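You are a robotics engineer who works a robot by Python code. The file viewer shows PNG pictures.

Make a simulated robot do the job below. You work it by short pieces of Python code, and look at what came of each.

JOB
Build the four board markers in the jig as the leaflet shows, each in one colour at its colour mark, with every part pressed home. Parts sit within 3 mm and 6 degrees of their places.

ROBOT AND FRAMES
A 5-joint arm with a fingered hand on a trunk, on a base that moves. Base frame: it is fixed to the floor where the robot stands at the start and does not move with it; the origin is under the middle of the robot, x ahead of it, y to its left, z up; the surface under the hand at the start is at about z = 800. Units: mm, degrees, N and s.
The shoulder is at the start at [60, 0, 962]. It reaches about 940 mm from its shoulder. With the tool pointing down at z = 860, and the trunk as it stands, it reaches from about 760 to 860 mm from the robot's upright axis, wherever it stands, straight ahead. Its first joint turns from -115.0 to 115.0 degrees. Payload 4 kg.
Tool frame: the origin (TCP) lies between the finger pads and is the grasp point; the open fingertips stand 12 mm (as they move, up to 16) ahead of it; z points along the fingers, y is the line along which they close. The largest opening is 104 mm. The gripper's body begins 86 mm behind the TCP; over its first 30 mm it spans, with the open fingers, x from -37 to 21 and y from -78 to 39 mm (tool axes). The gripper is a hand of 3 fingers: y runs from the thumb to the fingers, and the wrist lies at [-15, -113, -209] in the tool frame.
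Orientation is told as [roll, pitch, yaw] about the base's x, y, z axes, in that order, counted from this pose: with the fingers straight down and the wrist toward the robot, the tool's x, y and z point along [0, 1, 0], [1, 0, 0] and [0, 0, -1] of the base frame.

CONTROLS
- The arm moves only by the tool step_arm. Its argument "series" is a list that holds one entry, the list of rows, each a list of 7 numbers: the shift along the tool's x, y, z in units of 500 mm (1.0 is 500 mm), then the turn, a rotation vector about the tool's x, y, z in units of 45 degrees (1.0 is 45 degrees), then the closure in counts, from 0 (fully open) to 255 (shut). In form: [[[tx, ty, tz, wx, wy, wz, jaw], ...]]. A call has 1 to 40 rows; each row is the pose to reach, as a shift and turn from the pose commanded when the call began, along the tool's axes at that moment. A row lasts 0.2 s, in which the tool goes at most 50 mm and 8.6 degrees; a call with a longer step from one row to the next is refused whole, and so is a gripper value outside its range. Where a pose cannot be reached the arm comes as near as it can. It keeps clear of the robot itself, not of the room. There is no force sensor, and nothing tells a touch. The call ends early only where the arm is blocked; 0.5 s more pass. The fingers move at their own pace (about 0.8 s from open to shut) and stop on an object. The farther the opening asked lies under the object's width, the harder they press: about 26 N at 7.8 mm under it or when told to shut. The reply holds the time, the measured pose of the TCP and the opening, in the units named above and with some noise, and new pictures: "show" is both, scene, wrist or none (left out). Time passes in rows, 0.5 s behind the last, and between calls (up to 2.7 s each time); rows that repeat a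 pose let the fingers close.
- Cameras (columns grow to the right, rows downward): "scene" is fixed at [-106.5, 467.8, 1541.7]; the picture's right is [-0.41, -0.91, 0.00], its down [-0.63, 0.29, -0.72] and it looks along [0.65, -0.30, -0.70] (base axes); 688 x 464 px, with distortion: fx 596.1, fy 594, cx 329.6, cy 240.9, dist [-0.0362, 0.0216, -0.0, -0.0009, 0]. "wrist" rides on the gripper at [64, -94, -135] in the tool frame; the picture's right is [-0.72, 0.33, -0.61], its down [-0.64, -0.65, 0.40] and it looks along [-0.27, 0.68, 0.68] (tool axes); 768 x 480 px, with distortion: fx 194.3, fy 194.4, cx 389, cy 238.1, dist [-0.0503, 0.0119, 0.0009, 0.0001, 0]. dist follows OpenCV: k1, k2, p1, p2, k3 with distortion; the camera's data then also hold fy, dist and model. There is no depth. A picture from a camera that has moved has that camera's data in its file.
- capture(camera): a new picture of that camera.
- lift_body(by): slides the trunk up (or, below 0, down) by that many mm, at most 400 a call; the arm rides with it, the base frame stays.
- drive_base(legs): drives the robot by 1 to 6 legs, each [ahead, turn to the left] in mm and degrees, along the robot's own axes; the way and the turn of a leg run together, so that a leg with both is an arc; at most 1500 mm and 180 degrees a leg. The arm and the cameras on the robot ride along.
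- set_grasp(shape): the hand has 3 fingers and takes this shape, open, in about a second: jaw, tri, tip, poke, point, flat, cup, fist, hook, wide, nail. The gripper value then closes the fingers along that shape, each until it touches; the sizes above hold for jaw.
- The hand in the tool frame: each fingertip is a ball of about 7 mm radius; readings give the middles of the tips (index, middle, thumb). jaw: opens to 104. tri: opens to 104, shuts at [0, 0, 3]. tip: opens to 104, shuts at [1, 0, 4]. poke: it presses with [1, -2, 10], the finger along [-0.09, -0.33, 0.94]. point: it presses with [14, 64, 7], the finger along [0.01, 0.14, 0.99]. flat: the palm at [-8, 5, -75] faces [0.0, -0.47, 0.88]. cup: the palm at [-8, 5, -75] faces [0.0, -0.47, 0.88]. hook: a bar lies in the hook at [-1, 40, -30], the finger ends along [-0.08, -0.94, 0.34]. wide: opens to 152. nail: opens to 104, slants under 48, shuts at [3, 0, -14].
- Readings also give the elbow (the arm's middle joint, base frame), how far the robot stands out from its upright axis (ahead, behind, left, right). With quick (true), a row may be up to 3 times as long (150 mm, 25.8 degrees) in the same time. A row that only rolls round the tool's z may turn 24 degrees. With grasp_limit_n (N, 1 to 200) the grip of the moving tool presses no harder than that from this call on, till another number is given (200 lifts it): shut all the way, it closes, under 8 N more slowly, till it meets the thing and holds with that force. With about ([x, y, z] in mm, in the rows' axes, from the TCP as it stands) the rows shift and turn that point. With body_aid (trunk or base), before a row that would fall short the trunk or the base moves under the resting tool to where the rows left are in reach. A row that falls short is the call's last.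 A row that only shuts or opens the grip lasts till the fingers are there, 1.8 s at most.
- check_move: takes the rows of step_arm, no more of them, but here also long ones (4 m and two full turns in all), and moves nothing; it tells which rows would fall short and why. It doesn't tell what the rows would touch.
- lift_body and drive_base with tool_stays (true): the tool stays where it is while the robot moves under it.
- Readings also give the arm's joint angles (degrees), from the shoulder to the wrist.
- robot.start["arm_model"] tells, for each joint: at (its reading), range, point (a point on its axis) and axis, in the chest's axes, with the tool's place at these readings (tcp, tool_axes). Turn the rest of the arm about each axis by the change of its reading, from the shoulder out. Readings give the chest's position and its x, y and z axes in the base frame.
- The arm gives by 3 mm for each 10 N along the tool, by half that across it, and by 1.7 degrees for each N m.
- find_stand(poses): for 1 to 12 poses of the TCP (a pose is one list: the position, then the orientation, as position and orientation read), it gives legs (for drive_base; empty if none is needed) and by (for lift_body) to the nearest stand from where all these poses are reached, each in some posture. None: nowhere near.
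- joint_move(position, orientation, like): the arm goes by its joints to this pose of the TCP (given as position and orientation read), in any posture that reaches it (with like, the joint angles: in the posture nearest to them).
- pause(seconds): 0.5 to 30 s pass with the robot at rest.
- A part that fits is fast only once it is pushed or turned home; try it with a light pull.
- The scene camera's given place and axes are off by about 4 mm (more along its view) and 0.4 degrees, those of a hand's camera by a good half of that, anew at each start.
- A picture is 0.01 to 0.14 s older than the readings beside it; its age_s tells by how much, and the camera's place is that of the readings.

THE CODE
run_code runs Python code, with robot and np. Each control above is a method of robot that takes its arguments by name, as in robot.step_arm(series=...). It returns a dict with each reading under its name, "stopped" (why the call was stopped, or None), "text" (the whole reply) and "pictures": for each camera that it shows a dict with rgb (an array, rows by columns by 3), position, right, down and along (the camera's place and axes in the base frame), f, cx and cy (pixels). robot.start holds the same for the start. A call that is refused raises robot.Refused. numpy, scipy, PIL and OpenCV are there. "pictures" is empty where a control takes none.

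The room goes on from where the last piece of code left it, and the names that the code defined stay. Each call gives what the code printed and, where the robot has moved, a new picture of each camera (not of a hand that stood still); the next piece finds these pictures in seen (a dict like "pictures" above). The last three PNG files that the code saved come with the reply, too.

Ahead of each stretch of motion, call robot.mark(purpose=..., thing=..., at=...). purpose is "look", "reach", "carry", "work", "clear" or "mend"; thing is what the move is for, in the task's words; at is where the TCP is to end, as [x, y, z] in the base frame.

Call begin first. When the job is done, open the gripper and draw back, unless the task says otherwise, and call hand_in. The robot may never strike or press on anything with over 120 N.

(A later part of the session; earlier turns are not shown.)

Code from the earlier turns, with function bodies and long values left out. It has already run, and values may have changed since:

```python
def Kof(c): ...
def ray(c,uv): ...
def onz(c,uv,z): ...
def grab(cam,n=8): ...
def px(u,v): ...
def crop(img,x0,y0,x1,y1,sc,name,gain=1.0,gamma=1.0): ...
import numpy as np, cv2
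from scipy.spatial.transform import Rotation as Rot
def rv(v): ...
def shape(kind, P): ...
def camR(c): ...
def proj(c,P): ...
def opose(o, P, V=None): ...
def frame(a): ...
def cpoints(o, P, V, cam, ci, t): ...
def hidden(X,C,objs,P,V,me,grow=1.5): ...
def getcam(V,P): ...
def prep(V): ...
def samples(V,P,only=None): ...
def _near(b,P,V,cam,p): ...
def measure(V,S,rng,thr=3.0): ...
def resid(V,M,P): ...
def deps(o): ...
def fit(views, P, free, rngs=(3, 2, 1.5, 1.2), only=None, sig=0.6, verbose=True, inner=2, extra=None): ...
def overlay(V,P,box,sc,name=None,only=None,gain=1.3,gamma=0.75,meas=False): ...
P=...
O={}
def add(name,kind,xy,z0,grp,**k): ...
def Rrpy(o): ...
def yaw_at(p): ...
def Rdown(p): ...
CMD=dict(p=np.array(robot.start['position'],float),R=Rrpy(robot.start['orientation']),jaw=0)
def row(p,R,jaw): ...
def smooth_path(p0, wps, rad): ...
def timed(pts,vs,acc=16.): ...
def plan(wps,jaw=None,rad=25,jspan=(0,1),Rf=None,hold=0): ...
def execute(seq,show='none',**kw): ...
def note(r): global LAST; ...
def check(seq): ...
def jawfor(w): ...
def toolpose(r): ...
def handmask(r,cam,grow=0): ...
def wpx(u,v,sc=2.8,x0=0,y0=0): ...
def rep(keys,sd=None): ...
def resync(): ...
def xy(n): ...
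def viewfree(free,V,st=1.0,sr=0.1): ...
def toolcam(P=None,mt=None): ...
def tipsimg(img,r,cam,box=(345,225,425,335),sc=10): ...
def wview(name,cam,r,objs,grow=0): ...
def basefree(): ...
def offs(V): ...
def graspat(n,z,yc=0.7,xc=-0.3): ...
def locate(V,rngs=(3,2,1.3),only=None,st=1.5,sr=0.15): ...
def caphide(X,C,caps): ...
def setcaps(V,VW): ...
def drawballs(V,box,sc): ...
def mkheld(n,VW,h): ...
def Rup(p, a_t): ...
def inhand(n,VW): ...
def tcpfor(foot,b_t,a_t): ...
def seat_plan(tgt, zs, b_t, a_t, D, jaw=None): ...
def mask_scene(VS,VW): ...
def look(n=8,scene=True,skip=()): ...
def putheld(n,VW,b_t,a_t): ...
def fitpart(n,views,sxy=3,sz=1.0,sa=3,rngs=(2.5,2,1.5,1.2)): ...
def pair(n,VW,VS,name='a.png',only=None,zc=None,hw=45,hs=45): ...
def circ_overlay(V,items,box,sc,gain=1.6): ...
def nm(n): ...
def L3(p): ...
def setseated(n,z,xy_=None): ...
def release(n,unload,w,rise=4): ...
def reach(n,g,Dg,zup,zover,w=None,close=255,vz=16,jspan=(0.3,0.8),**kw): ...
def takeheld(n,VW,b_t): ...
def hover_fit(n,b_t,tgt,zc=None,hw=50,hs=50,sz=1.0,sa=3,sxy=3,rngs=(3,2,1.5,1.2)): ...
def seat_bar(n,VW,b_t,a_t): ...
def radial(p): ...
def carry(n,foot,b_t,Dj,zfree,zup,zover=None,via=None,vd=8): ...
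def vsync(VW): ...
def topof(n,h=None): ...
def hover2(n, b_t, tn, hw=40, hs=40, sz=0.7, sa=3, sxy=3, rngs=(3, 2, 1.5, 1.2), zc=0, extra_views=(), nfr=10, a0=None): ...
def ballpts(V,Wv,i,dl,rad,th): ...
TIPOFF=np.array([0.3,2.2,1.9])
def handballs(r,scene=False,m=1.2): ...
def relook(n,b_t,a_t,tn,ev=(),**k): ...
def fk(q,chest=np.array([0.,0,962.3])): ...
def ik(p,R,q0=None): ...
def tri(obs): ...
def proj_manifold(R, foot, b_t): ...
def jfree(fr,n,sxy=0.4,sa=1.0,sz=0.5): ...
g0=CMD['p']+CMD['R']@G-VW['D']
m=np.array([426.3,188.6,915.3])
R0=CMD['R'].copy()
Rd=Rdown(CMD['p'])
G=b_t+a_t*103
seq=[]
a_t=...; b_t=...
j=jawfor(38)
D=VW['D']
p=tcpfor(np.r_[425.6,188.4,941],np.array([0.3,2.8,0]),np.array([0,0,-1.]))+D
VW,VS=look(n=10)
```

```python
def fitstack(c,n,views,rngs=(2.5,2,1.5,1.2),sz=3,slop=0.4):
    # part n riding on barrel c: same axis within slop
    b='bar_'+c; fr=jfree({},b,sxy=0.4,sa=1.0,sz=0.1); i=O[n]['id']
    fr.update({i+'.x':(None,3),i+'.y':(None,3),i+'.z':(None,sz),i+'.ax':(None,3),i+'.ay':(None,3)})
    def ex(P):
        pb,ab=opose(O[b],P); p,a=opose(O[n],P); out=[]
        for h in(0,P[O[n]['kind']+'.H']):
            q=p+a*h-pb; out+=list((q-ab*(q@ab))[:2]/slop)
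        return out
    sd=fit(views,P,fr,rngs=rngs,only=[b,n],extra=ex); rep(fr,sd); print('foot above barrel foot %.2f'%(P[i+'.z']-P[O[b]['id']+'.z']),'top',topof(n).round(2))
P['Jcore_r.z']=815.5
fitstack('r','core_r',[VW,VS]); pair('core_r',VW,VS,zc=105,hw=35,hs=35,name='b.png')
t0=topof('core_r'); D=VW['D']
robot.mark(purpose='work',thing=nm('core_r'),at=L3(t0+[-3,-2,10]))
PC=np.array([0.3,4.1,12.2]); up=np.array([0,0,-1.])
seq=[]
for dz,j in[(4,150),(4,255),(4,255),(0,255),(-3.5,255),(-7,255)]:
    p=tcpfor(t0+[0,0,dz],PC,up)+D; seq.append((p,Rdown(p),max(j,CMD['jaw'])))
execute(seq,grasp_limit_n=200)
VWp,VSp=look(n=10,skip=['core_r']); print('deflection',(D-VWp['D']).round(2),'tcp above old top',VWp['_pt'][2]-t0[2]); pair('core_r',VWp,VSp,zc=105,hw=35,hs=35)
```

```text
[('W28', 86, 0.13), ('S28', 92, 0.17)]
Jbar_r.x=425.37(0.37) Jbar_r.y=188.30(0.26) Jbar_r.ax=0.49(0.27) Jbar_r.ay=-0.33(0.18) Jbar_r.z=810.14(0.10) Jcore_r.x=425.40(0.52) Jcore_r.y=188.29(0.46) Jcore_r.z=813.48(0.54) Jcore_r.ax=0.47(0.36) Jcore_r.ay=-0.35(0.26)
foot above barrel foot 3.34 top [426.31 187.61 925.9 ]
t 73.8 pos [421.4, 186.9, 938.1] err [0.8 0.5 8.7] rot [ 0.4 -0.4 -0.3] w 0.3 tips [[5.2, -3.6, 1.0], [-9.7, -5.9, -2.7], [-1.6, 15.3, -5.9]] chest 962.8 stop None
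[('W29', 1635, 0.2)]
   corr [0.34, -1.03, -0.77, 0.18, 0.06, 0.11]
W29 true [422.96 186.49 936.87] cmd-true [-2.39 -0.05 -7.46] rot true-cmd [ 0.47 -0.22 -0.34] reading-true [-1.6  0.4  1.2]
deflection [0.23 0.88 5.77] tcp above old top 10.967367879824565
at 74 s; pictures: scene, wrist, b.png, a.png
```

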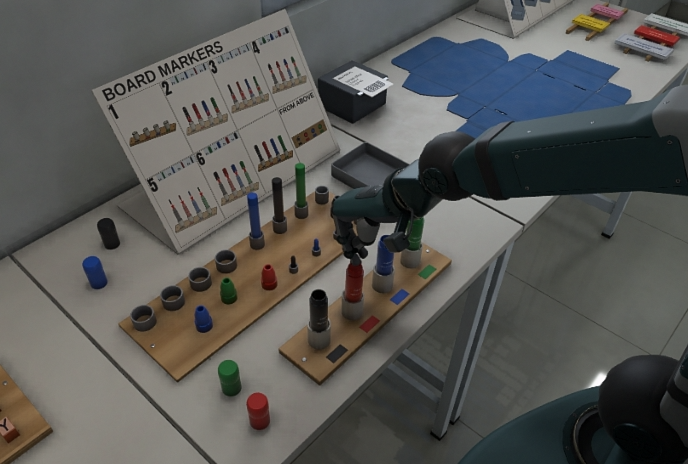

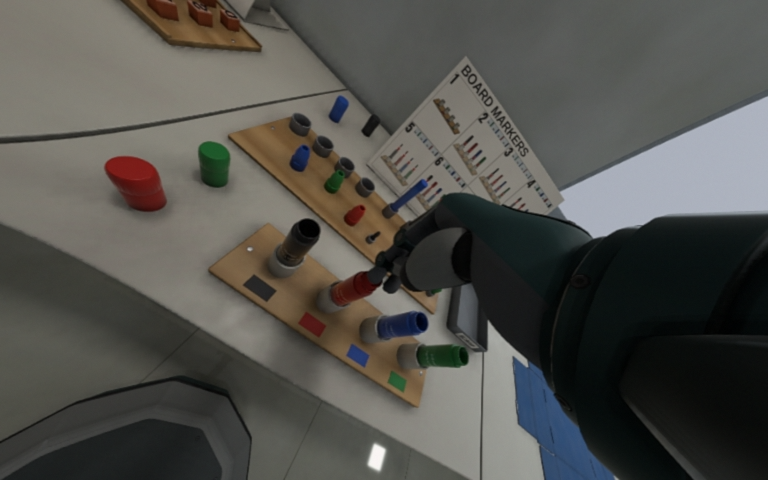

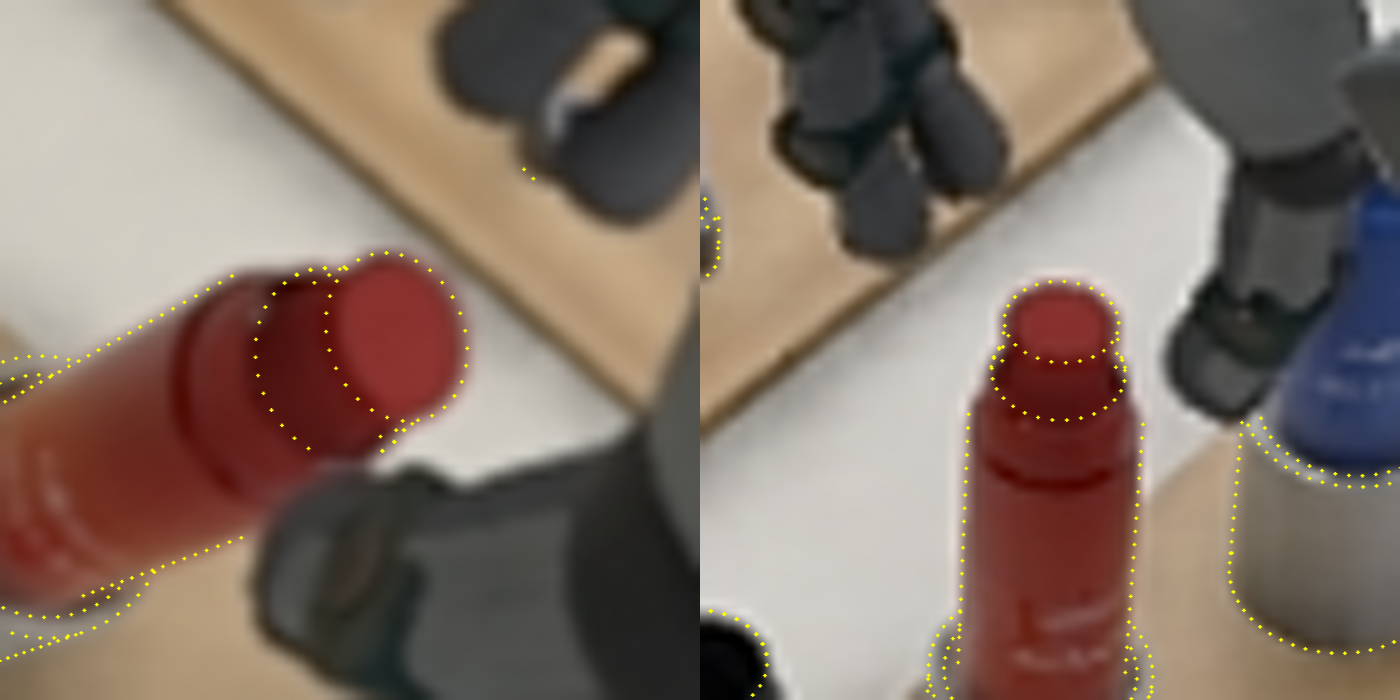

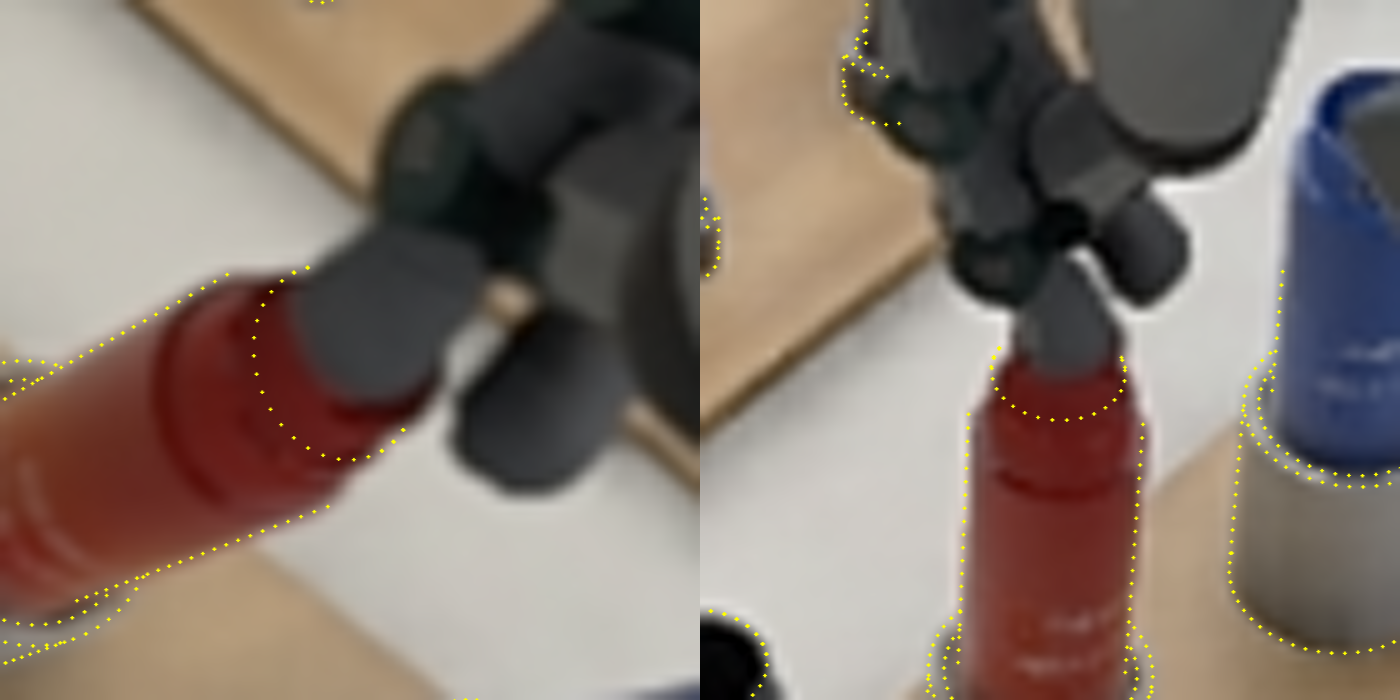

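```python
def reach(n,g,Dg,zup,zover,w=None,close=255,vz=16,jspan=(0.3,0.8),via=None,**kw):
    robot.mark(purpose='reach',thing=nm(n),at=L3(g))
    p0=CMD['p'].copy(); q=g+Dg
    wps=[(np.r_[p0[:2],zup],30,min(18,max(zup-p0[2]-8,1)))]+([(np.array(via,float),45,60)] if via is not None else [])+[(np.r_[q[:2],zover],45,12),(q,vz)]
    seq=plan(wps,jaw=None if w is None else jawfor(w),jspan=jspan)
    if close is not None: seq+=[(seq[-1][0],seq[-1][1],close)]
    return execute(seq,**kw)
ZC=P['zb']+P['core.H']
g=graspat('core_b',ZC-3.3,yc=4.0,xc=0.3)
reach('core_b',g,np.array([-0.3,0.9,-1.6]),952,945,w=34,jspan=(0.03,0.4),vz=10,grasp_limit_n=5)
VW,VS=look(n=10,skip=['core_b']); print('goal',g.round(2)); PREV=[VW,VS]; VSg=VS
fitstack('r','core_r',[VS])
for V_ in PREV:
    for o in V_['objs']:
        if o['name']=='core_b': o.pop('nofit')
pair('core_b',VW,VS,zc=70,hw=50,hs=50)
for V_ in PREV:
    for o in V_['objs']:
        if o['name']=='core_b': o['nofit']=True
```

```text
t 77.3 pos [628.0, 272.8, 927.7] err [ 0.9 -0.2 14. ] rot [ 0.6 -0.7 -0.3] w 0.3 tips [[6.1, -3.8, -0.5], [-9.6, -4.7, -2.2], [0.0, 10.6, -2.5]] chest 961.2 stop None
[('W30', 1736, 0.15)]
   corr [-0.04, -0.23, -0.25, 0.03, -0.08, 0.18]
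W30 true [629.31 273.04 927.61] cmd-true [ -2.18  -0.06 -13.87] rot true-cmd [ 0.4  -0.75 -0.2 ] reading-true [-1.3 -0.2  0.1]
goal [627.43 272.08 915.34]
[('S30', 93, 0.17)]
Jbar_r.x=425.26(0.37) Jbar_r.y=188.39(0.33) Jbar_r.ax=0.47(0.35) Jbar_r.ay=-0.01(0.26) Jbar_r.z=810.15(0.10) Jcore_r.x=425.28(0.53) Jcore_r.y=188.39(0.50) Jcore_r.z=814.18(0.83) Jcore_r.ax=0.47(0.43) Jcore_r.ay=-0.07(0.33)
foot above barrel foot 4.03 top [426.2  188.26 926.6 ]
at 77 s; pictures: scene, wrist, a.png
```

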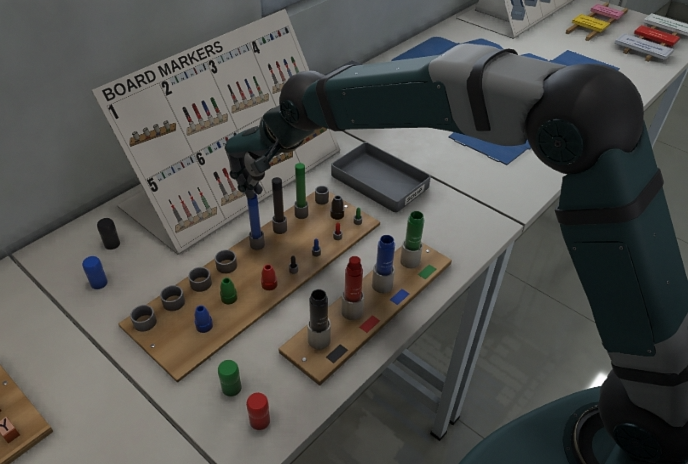

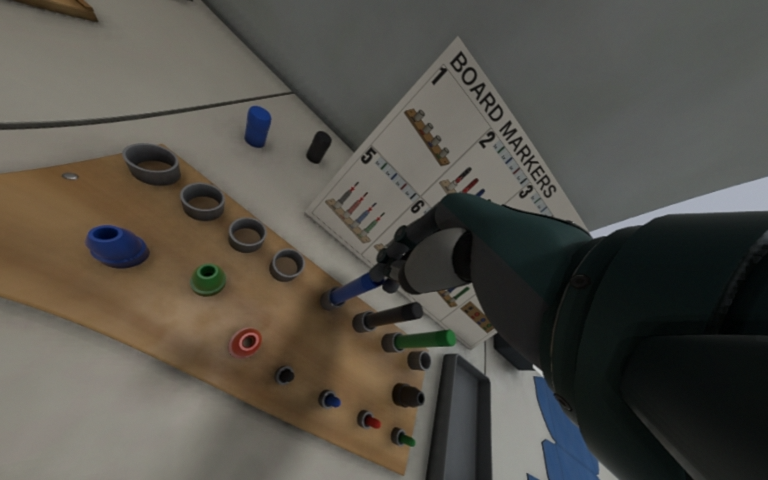

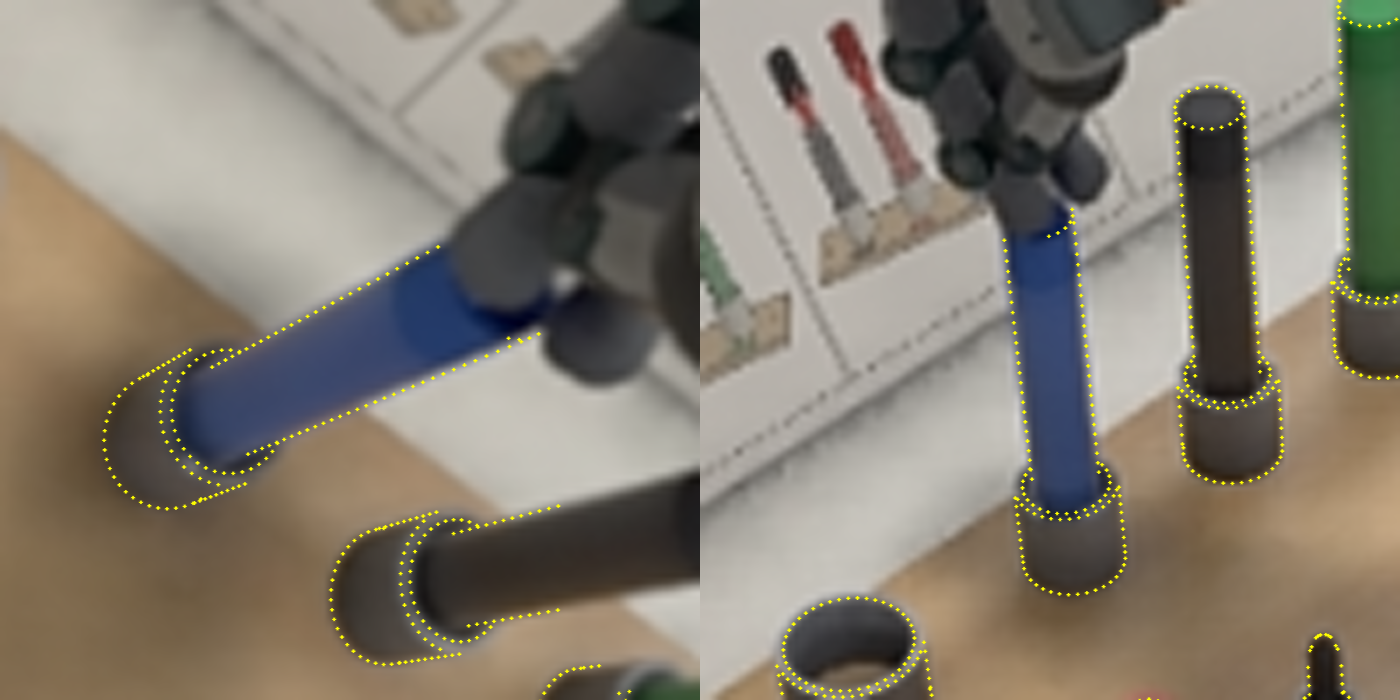

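```python
print(LAST['text'])
p=CMD['p']+[0,0,22]; robot.mark(purpose='mend',thing=nm('core_b'),at=L3(p))
j=jawfor(40)
execute([(CMD['p']+[0,0,12],CMD['R'],255),(p,CMD['R'],255),(p,CMD['R'],j)],grasp_limit_n=200)
VW,VS=look(n=10); pair('core_b',VW,VS,zc=100,hw=45,hs=45)
```

```text
time_s: 77.3
position: [628.0, 272.8, 927.7]
orientation: [0.2, -0.9, 24.0]
width: 0.3
shape: tri
fingertips: [[6.1, -3.8, -0.5], [-9.6, -4.7, -2.2], [0.0, 10.6, -2.5]]
joint angles: [-24.2, 25.5, 0.0, 89.8, 0.0, 27.0, 0.2]
elbow: [222.4, 75.4, 1253.6]
joints allow a turn about the tool's z of: [0.0, 0.0]
trunk travel left (down, up): [-475.0, 515.0]
robot x, y, heading: [0.2, -2.6, 0.1]
stands out: [675.0, 286.0, 326.0, 326.0]
chest position: [-1.6, -0.1, 961.2]
chest axes: [[1.0, -0.0001, 0.0016], [0.0001, 1.0, 0.0006], [-0.0016, -0.0006, 1.0]]
t 82.7 pos [627.8, 272.3, 936.4] err [ 0.7 -0.7  0.7] rot [-0.   0.1 -0.3] w 14.5 tips [[7.5, -1.5, -3.9], [-10.6, -1.4, -7.5], [0.2, 10.7, -7.8]] chest 962.9 stop None
[('W31', 1781, 0.15)]
   corr [0.16, -0.03, -0.05, 0.05, -0.01, 0.05]
W31 true [628.04 272.05 937.01] cmd-true [-0.91  0.93 -1.27] rot true-cmd [ 0.04 -0.11 -0.13] reading-true [-0.2  0.3 -0.6]
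at 90 s; pictures: scene, wrist, a.png
```

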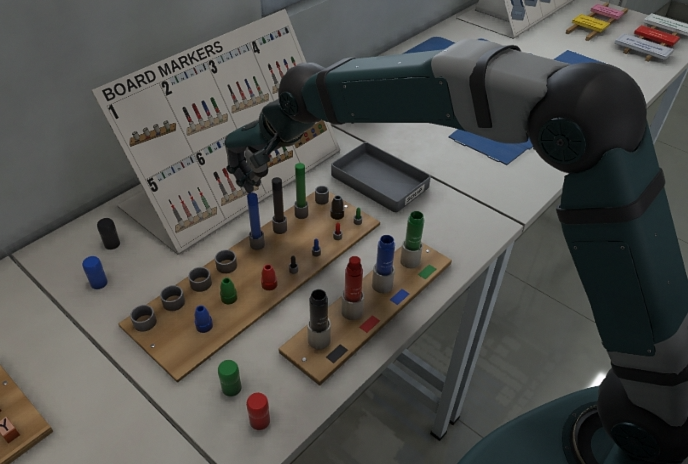

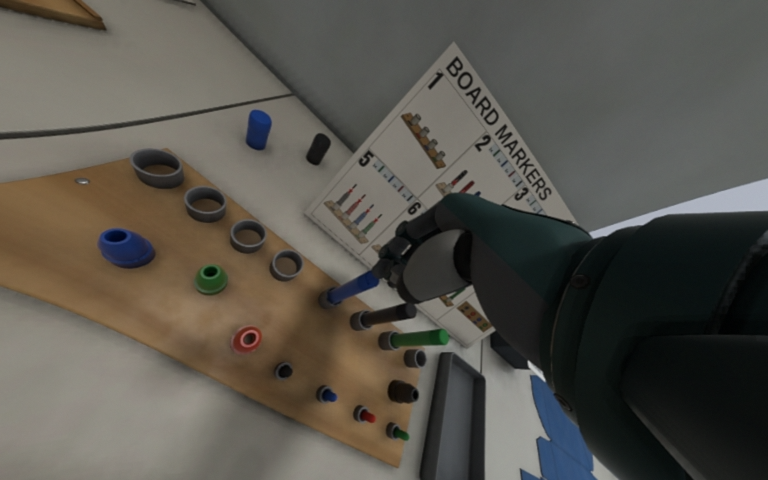

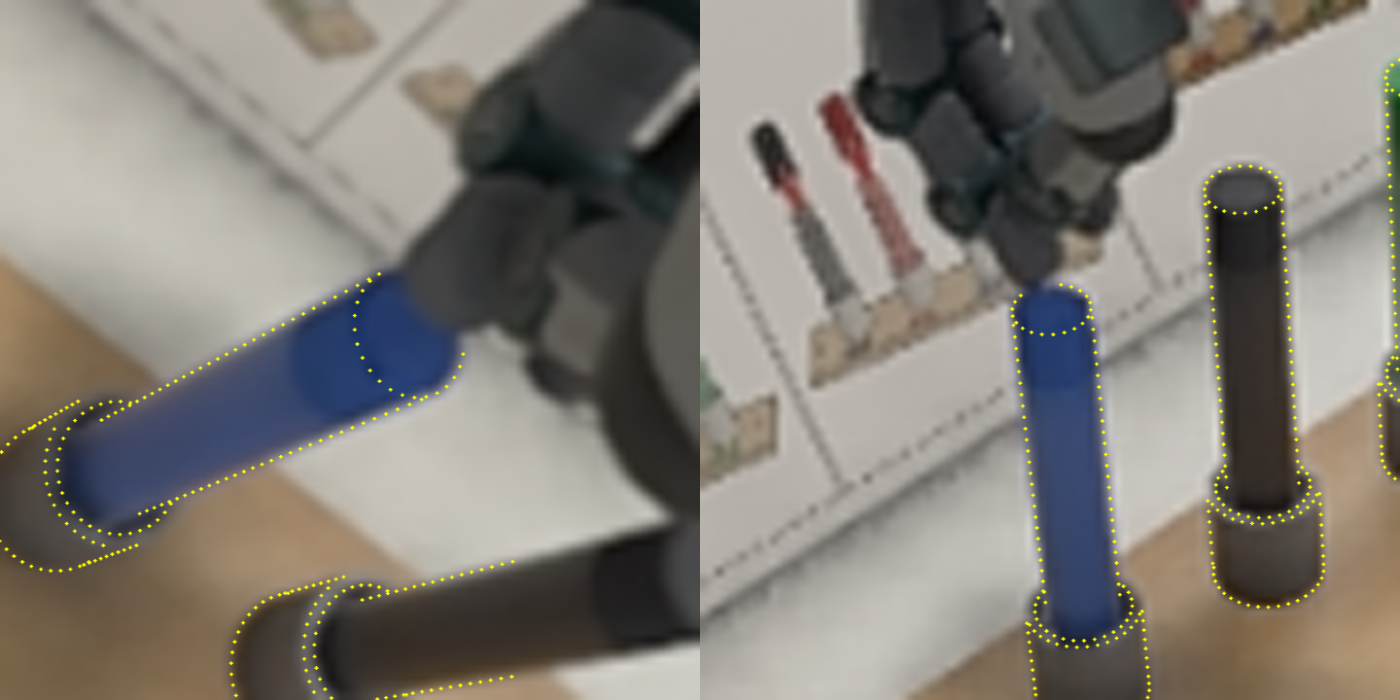

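```python
r=execute([(CMD['p']+[0,0,6],CMD['R'],0)]*2,show='both')
crop(r['pictures']['wrist']['rgb'],335,215,445,335,8,'a.png',2.0,0.7); crop(r['pictures']['scene']['rgb'],215,130,295,210,12,'b.png',1.8,0.7)
```

```text
t 93.0 pos [628.7, 271.3, 943.3] err [ 1.6 -1.7  1.6] rot [ 0.   0.  -0.3] w 98.5 tips [[10.2, 51.2, 5.5], [-9.7, 57.5, 3.2], [-1.5, -51.4, 4.0]] chest 962.9 stop None
at 93 s; pictures: scene, wrist, a.png, b.png
```

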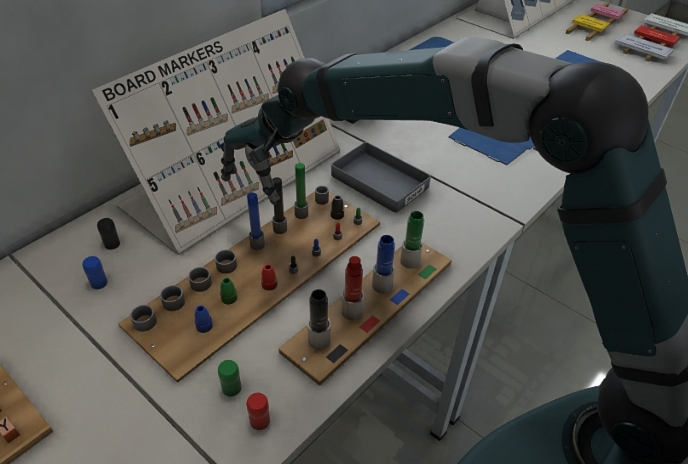

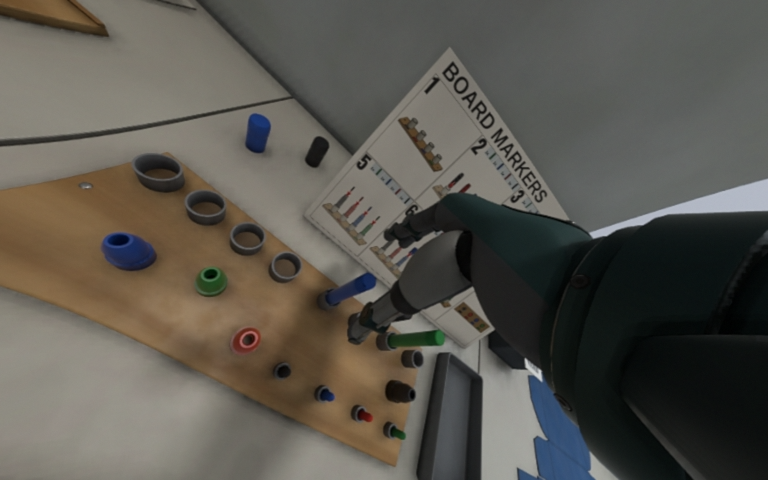

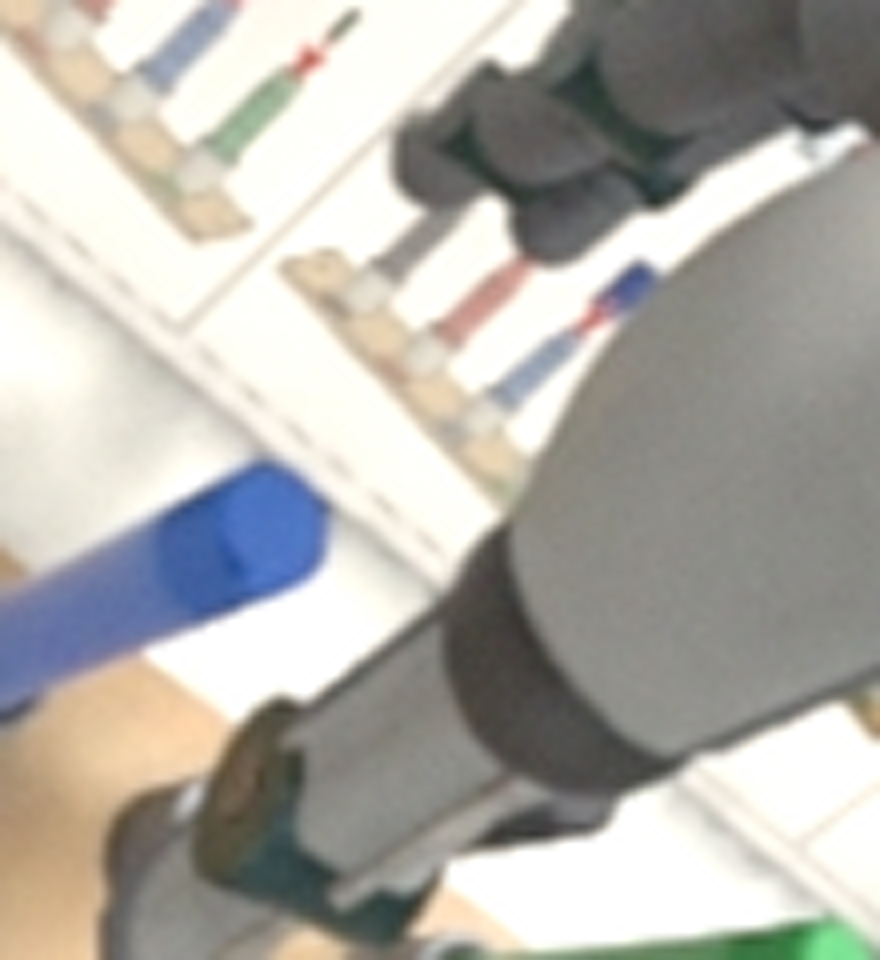

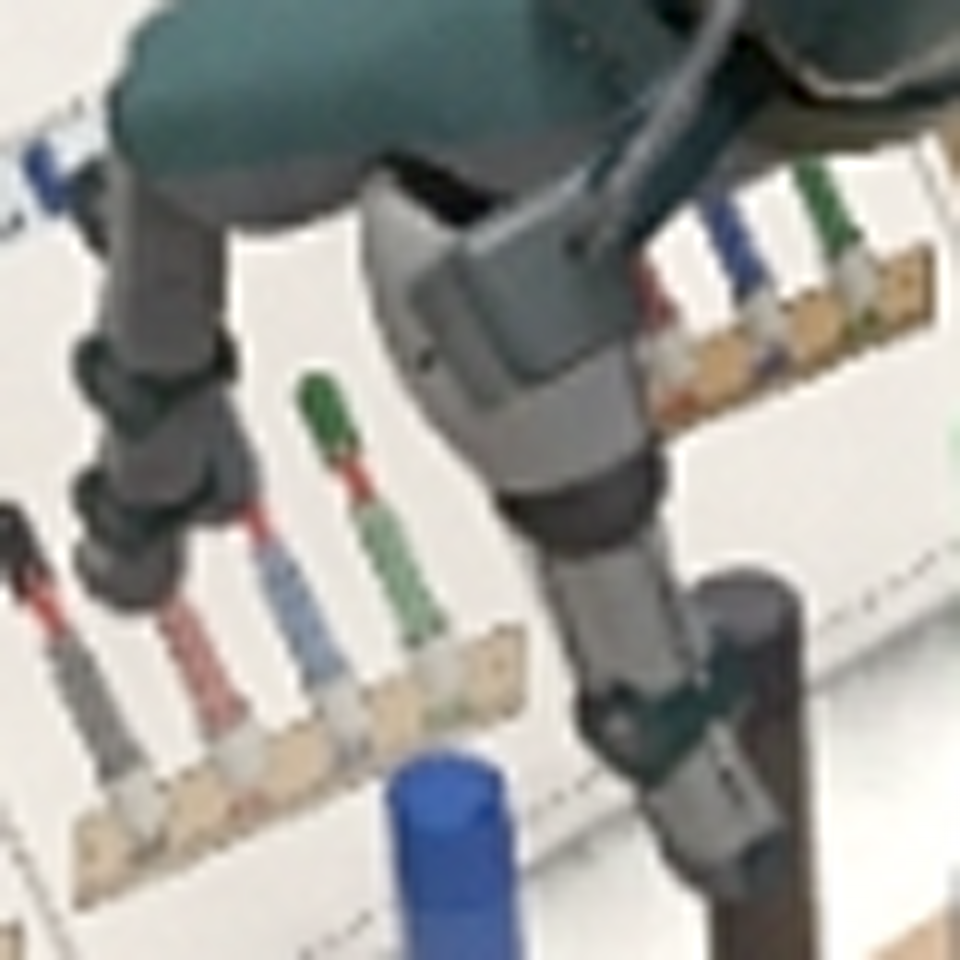

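```python
D=np.array([-0.8,0.9,-1.3]); g=graspat('core_b',ZC-3.3,yc=4.0,xc=0.3)
robot.mark(purpose='reach',thing=nm('core_b'),at=L3(g))
r=execute(plan([(g+D,9)],jaw=jawfor(30)))
assert 25<r['width']<36
r=execute([(CMD['p'],CMD['R'],255)],grasp_limit_n=5)
def showgrasp(n,zc,hw=50,hs=50):
    global PREV,VSg,VWg
    VW,VS=look(n=10,skip=[n]); PREV=[VW,VS]; VSg=VS; VWg=VW
    for V_ in PREV:
        for o in V_['objs']:
            if o['name']==n: o.pop('nofit')
    pair(n,VW,VS,zc=zc,hw=hw,hs=hs,name='g.png')
    for V_ in PREV:
        for o in V_['objs']:
            if o['name']==n: o['nofit']=True
    p,a=opose(O[n],P); b=VW['cR'].T@(p-VW['_pt']); print('part in hand frame',b.round(2)); return b
b_t=showgrasp('core_b',70)
```

```text
t 94.3 pos [628.8, 271.9, 916.5] err [ 2.2 -1.1  2.5] rot [-0.   0.1 -0.4] w 33.5 tips [[8.8, 24.3, 4.6], [-8.3, 23.7, 4.5], [-0.3, -24.6, 2.9]] chest 962.9 stop None
t 96.0 pos [628.8, 271.9, 916.5] err [ 2.2 -1.1  2.5] rot [-0.   0.1 -0.4] w 9.7 tips [[9.8, 9.5, 4.0], [-9.0, 11.4, 3.9], [-0.3, -15.0, 2.9]] chest 962.9 stop None
[('W32', 1724, 0.14)]
   corr [-0.51, -1.28, 0.36, -0.06, -0.05, -0.03]
W32 true [627.84 272.32 915.55] cmd-true [-1.21  0.66 -1.51] rot true-cmd [ 0.03 -0.09 -0.14] reading-true [ 1.  -0.4  0.9]
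part in hand frame [  0.24   3.53 109.34]
at 96 s; pictures: scene, wrist, g.png
```

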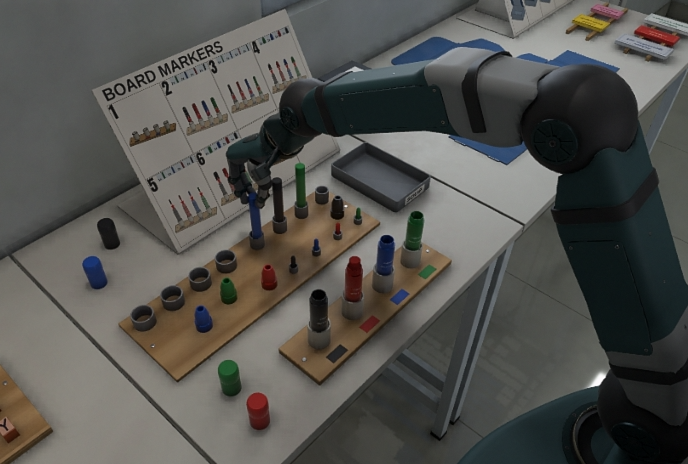

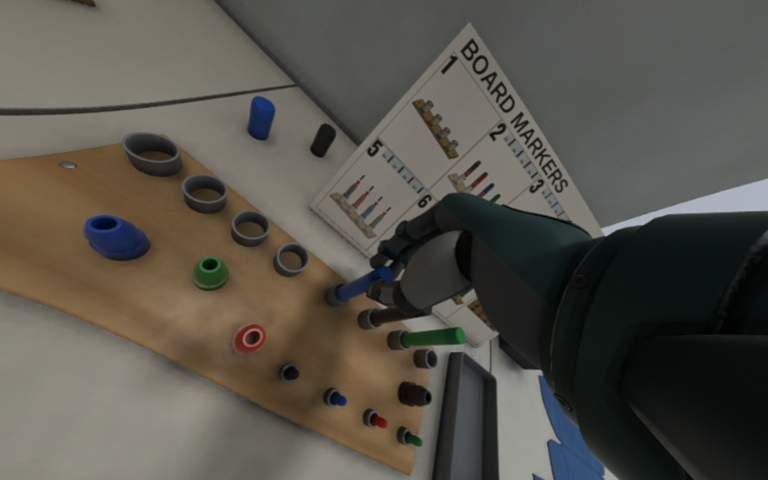

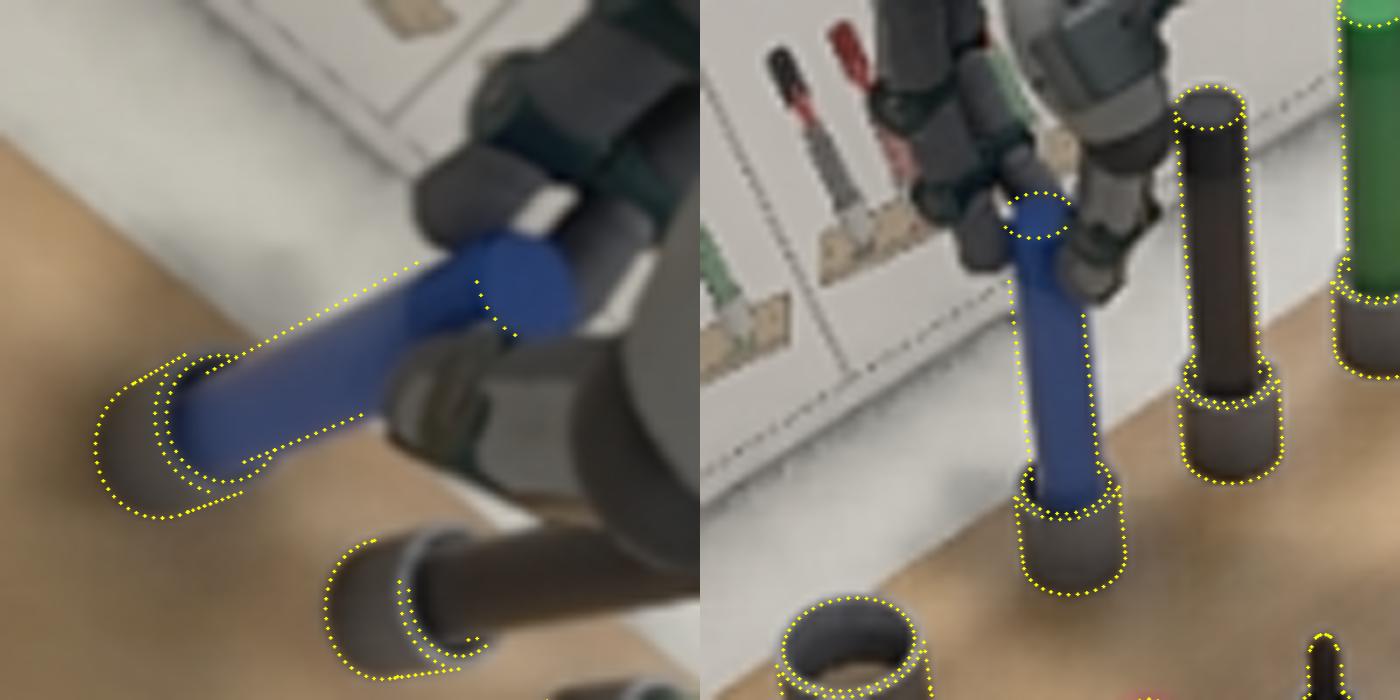

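```python
m=topof('bar_b'); b_t=np.array([0,1.5,109.3])
carry('core_b',m+[0,0,7],b_t,np.array([-1.2,0.9,-2.1]),30,1040,1046)
print(LAST['joint angles'])
VW,VS,b_t,a_t=hover2('core_b',b_t,'bar_b',extra_views=[VSg],zc=45,hw=50,hs=58,rngs=(5,3,2,1.5,1.2),sxy=5,sa=4)
```

```text
t 99.0 pos [454.3, 117.7, 1029.9] err [ 0.8 -1.6  0.3] rot [-0.1  0.1 -0.2] w 8.4 tips [[9.0, 9.1, 5.1], [-8.8, 9.8, 4.8], [1.1, -13.7, 2.9]] chest 962.9 stop None
[-14.5, -15.3, 0.0, 121.0, 0.0, 37.4, -0.1]
[('W33', 1855, 0.2)]
   corr [-0.51, -0.71, 0.78, 0.14, 0.18, 0.06]
W33 true [ 454.41  117.39 1029.5 ] cmd-true [-0.91  1.87  0.14] rot true-cmd [-0.08  0.17 -0.03] reading-true [-0.1  0.3  0.4]
[('W33', 93, 0.13), ('S33', 94, 0.18)]
Hcore_b.x=455.20(0.41) Hcore_b.y=114.07(0.23) Hcore_b.z=919.97(0.45) Hcore_b.ax=1.13(0.28) Hcore_b.ay=1.67(0.17)
[('W33', 51, 0.21), ('S33', 60, 0.14), ('S32', 80, 0.12)]
Jbar_b.x=454.89(0.36) Jbar_b.y=119.10(0.30) Jbar_b.ax=0.36(0.24) Jbar_b.ay=0.00(0.21) Jbar_b.z=810.09(0.19)
in hand [ -3.41  -0.09 109.53] [1.33 1.52] foot-mouth [-0.36 -5.03  4.59]
at 99 s; pictures: scene, wrist, a.png
```

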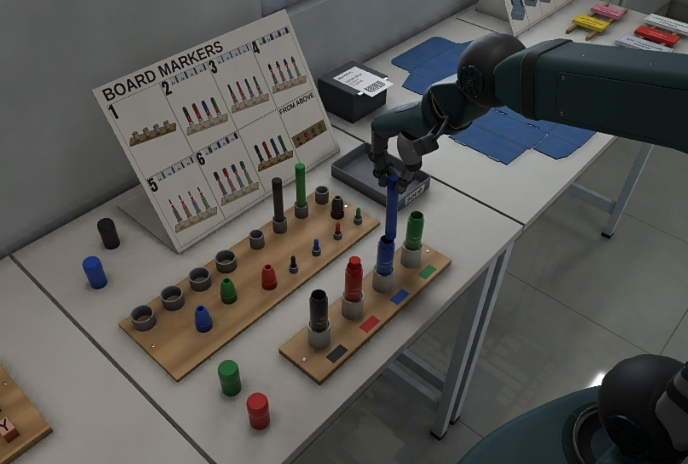

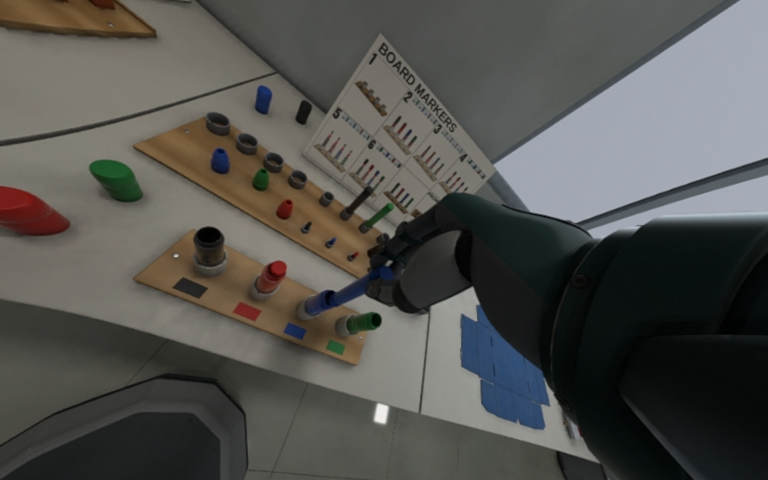

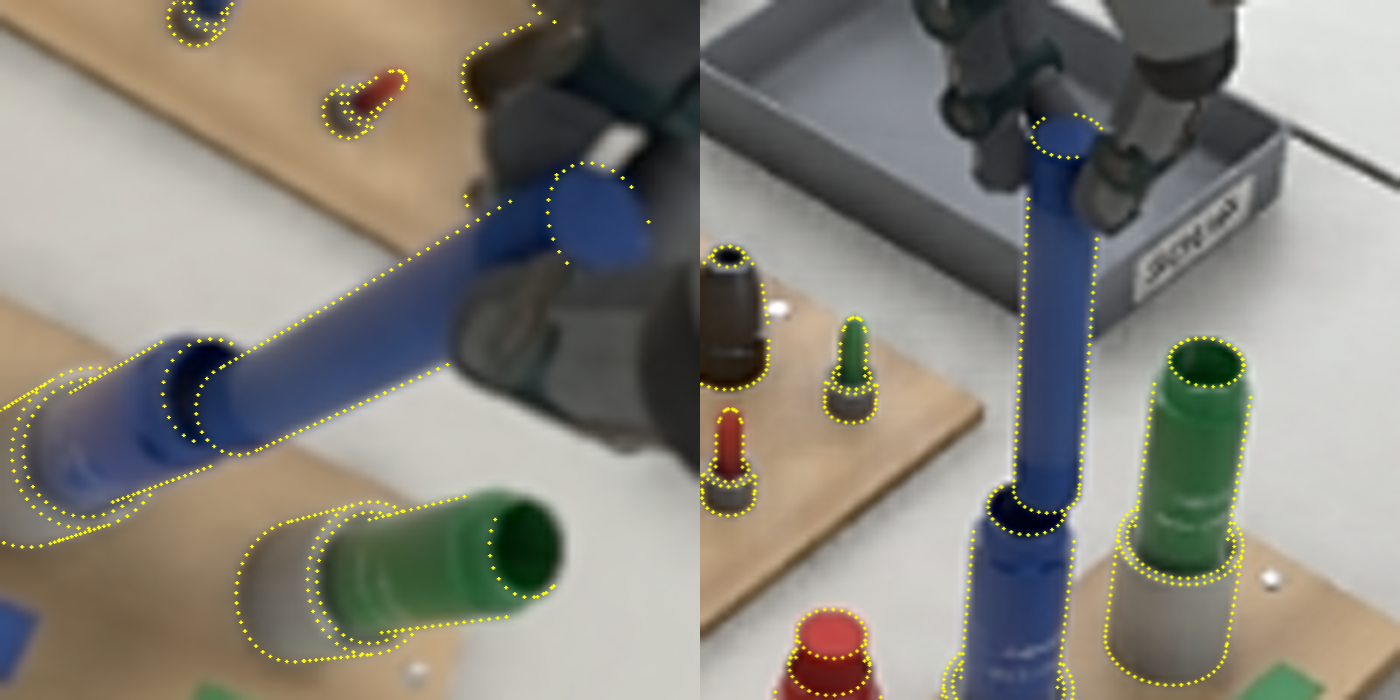

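```python
def foot_rows(foots,b_t,D,R=None):
    seq=[]
    for f in foots:
        p,Q=proj_manifold(CMD['R'] if R is None else R,np.asarray(f,float)+D,b_t); seq.append((p,Q,CMD['jaw']))
    return seq
m=topof('bar_b'); robot.mark(purpose='work',thing=nm('core_b'),at=L3(m+[0,0,13]))
D=VW['D']+[0,-0.4,0]
execute(foot_rows([m+[0,-1.2,4],m+[0,0,2.5],m+[0,0,-1],m+[0,0,-6]],b_t,D))
VW,VS,b_t,a_t=relook('core_b',b_t,a_t,'bar_b',ev=[],zc=45,hw=50,hs=58,rngs=(4,3,2,1.5,1.2),sz=3)
```

```text
t 100.1 pos [453.6, 123.3, 1020.7] err [-0.2 -0.6  1.7] rot [ 0.   0.2 -0.2] w 8.5 tips [[9.5, 9.8, 4.5], [-8.8, 9.8, 4.8], [1.0, -14.7, 2.9]] chest 962.9 stop None
[('W34', 1848, 0.2)]
   corr [0.59, -0.94, 0.37, 0.05, 0.05, 0.03]
W34 true [ 454.54  122.57 1019.34] cmd-true [-0.71  1.31 -0.29] rot true-cmd [-0.05  0.23 -0.07] reading-true [-0.9  0.7  1.4]
[('W34', 73, 0.15), ('S34', 77, 0.2)]
Hcore_b.x=454.82(1.03) Hcore_b.y=120.12(0.45) Hcore_b.z=909.28(0.93) Hcore_b.ax=1.40(0.83) Hcore_b.ay=0.97(0.36)
[('W34', 39, 0.25), ('S34', 44, 0.16)]
Jbar_b.x=455.00(0.37) Jbar_b.y=119.12(0.33) Jbar_b.ax=0.41(0.43) Jbar_b.ay=-0.14(0.27) Jbar_b.z=810.14(0.20)
in hand [ -2.44  -0.38 110.06] [0.56 1.61] foot-mouth [-0.93  1.24 -6.15]
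at 100 s; pictures: scene, wrist, a.png
```

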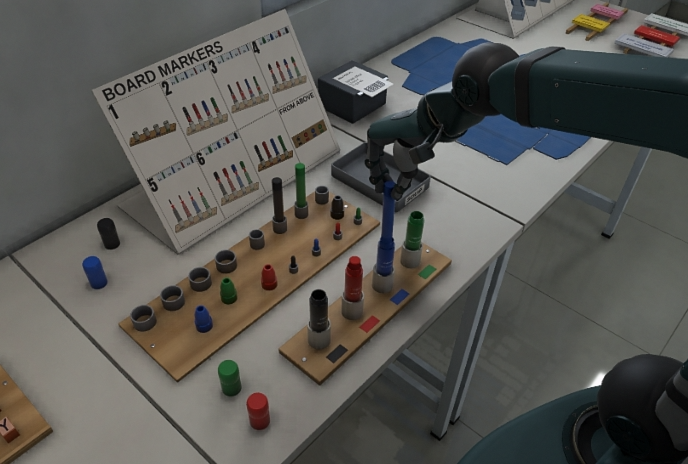

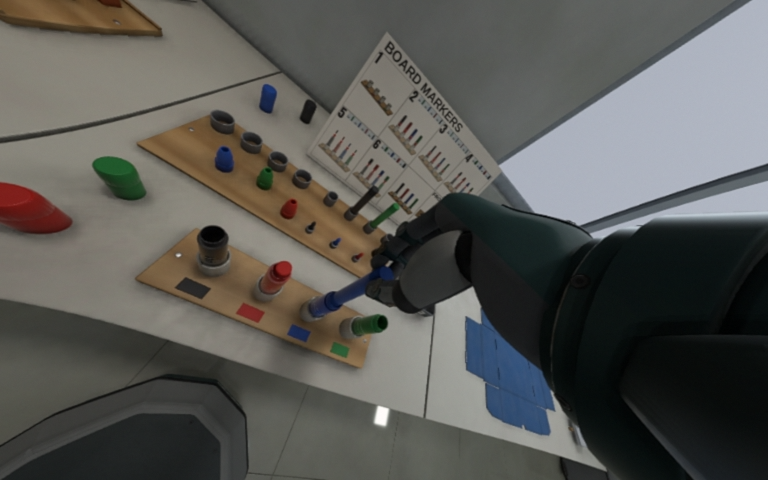

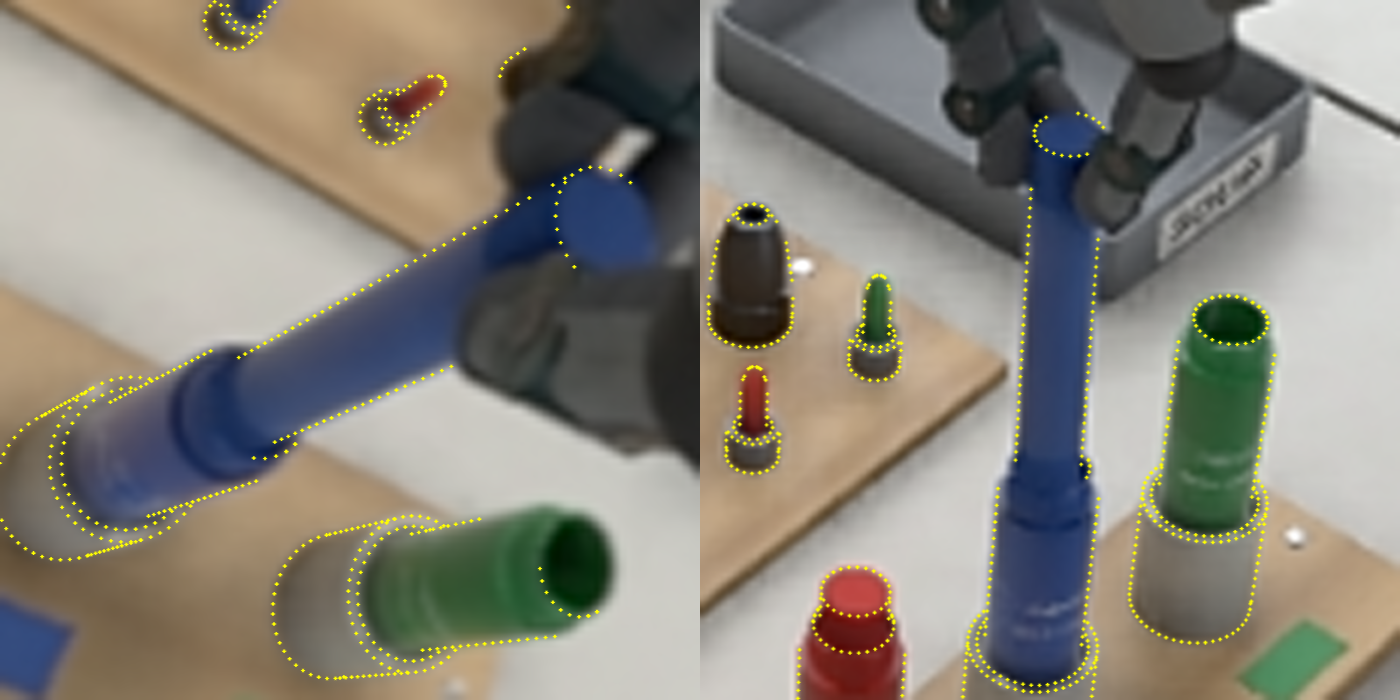

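```python
def slide_core(n,VW,b_t,a_t):
    c=n.split('_')[1]; m=topof('bar_'+c); ax=(m[:2]+xy('cup_'+c))/2; G=b_t+a_t*103; D=VW['D']
    g0=VW['_pt']+VW['cR']@G; zt=max(t[2] for t in LAST['fingertips'])+TIPOFF[2]; zend=m[2]+6.3+zt+1.2
    z0=VW['_pt'][2]; zs=z0+(zend-z0)*np.array([.07,.19,.36,.55,.74,.88,.96,1]); seq=[]
    for k,z in enumerate(zs):
        f=min((k+1)/3,1); g=np.r_[g0[:2]*(1-f)+ax*f,z-G[2]]; p,R=proj_manifold(Rdown(CMD['p']),g+D,G); seq.append((p,R,255))
    return execute(seq)
def press_core(n,D):
    c=n.split('_')[1]; m=topof('bar_'+c); t0=np.r_[(m[:2]+xy('cup_'+c))/2,926.3]; j=jawfor(27)
    robot.mark(purpose='work',thing=nm(n),at=L3(t0+[-3,-1,12]))
    seq=[(CMD['p'],CMD['R'],j)]
    for dz,jj in[(3,j),(3.5,248),(0,248),(-3.5,248),(-6.5,248)]:
        p=tcpfor(t0+[0,0,dz],PC,up)+D; seq.append((p,Rdown(p),jj))
    execute(seq,grasp_limit_n=200); setseated(n,t0[2]-P['core.H'])
    V,S=look(n=6,skip=[n]); print('deflection',(D-V['D']).round(2),'tcp above expected top',V['_pt'][2]-t0[2]); pair(n,V,S,zc=105,hw=35,hs=35); return V,S
r=slide_core('core_b',VW,b_t,a_t)
assert abs(r['position'][2]-(CMD['p'][2]-VW['D'][2]))<3.5
V,S=press_core('core_b',np.array([-1.3,0.8,-0.8]))
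```

```text
t 102.1 pos [452.6, 121.7, 931.4] err [0.7 0.6 2.1] rot [-0.1  0.2  0. ] w 8.5 tips [[9.5, 9.8, 4.5], [-8.8, 9.8, 4.8], [1.0, -14.7, 2.9]] chest 962.9 stop None
t 105.0 pos [450.7, 119.6, 938.8] err [0.5 1.1 7.6] rot [ 0.2 -0.6 -0.2] w 2.8 tips [[9.7, 7.9, 4.2], [-8.9, 6.4, 2.4], [-0.1, -9.6, 2.6]] chest 963.1 stop None
[('W35', 1980, 0.21)]
   corr [-0.15, -0.41, -0.18, 0.03, 0.09, 0.08]
W35 true [451.67 118.53 938.32] cmd-true [-1.49  0.01 -7.12] rot true-cmd [ 0.22 -0.57 -0.09] reading-true [-1.   1.1  0.5]
deflection [0.19 0.79 6.32] tcp above expected top 12.017890380694666
at 105 s; pictures: scene, wrist, a.png
```

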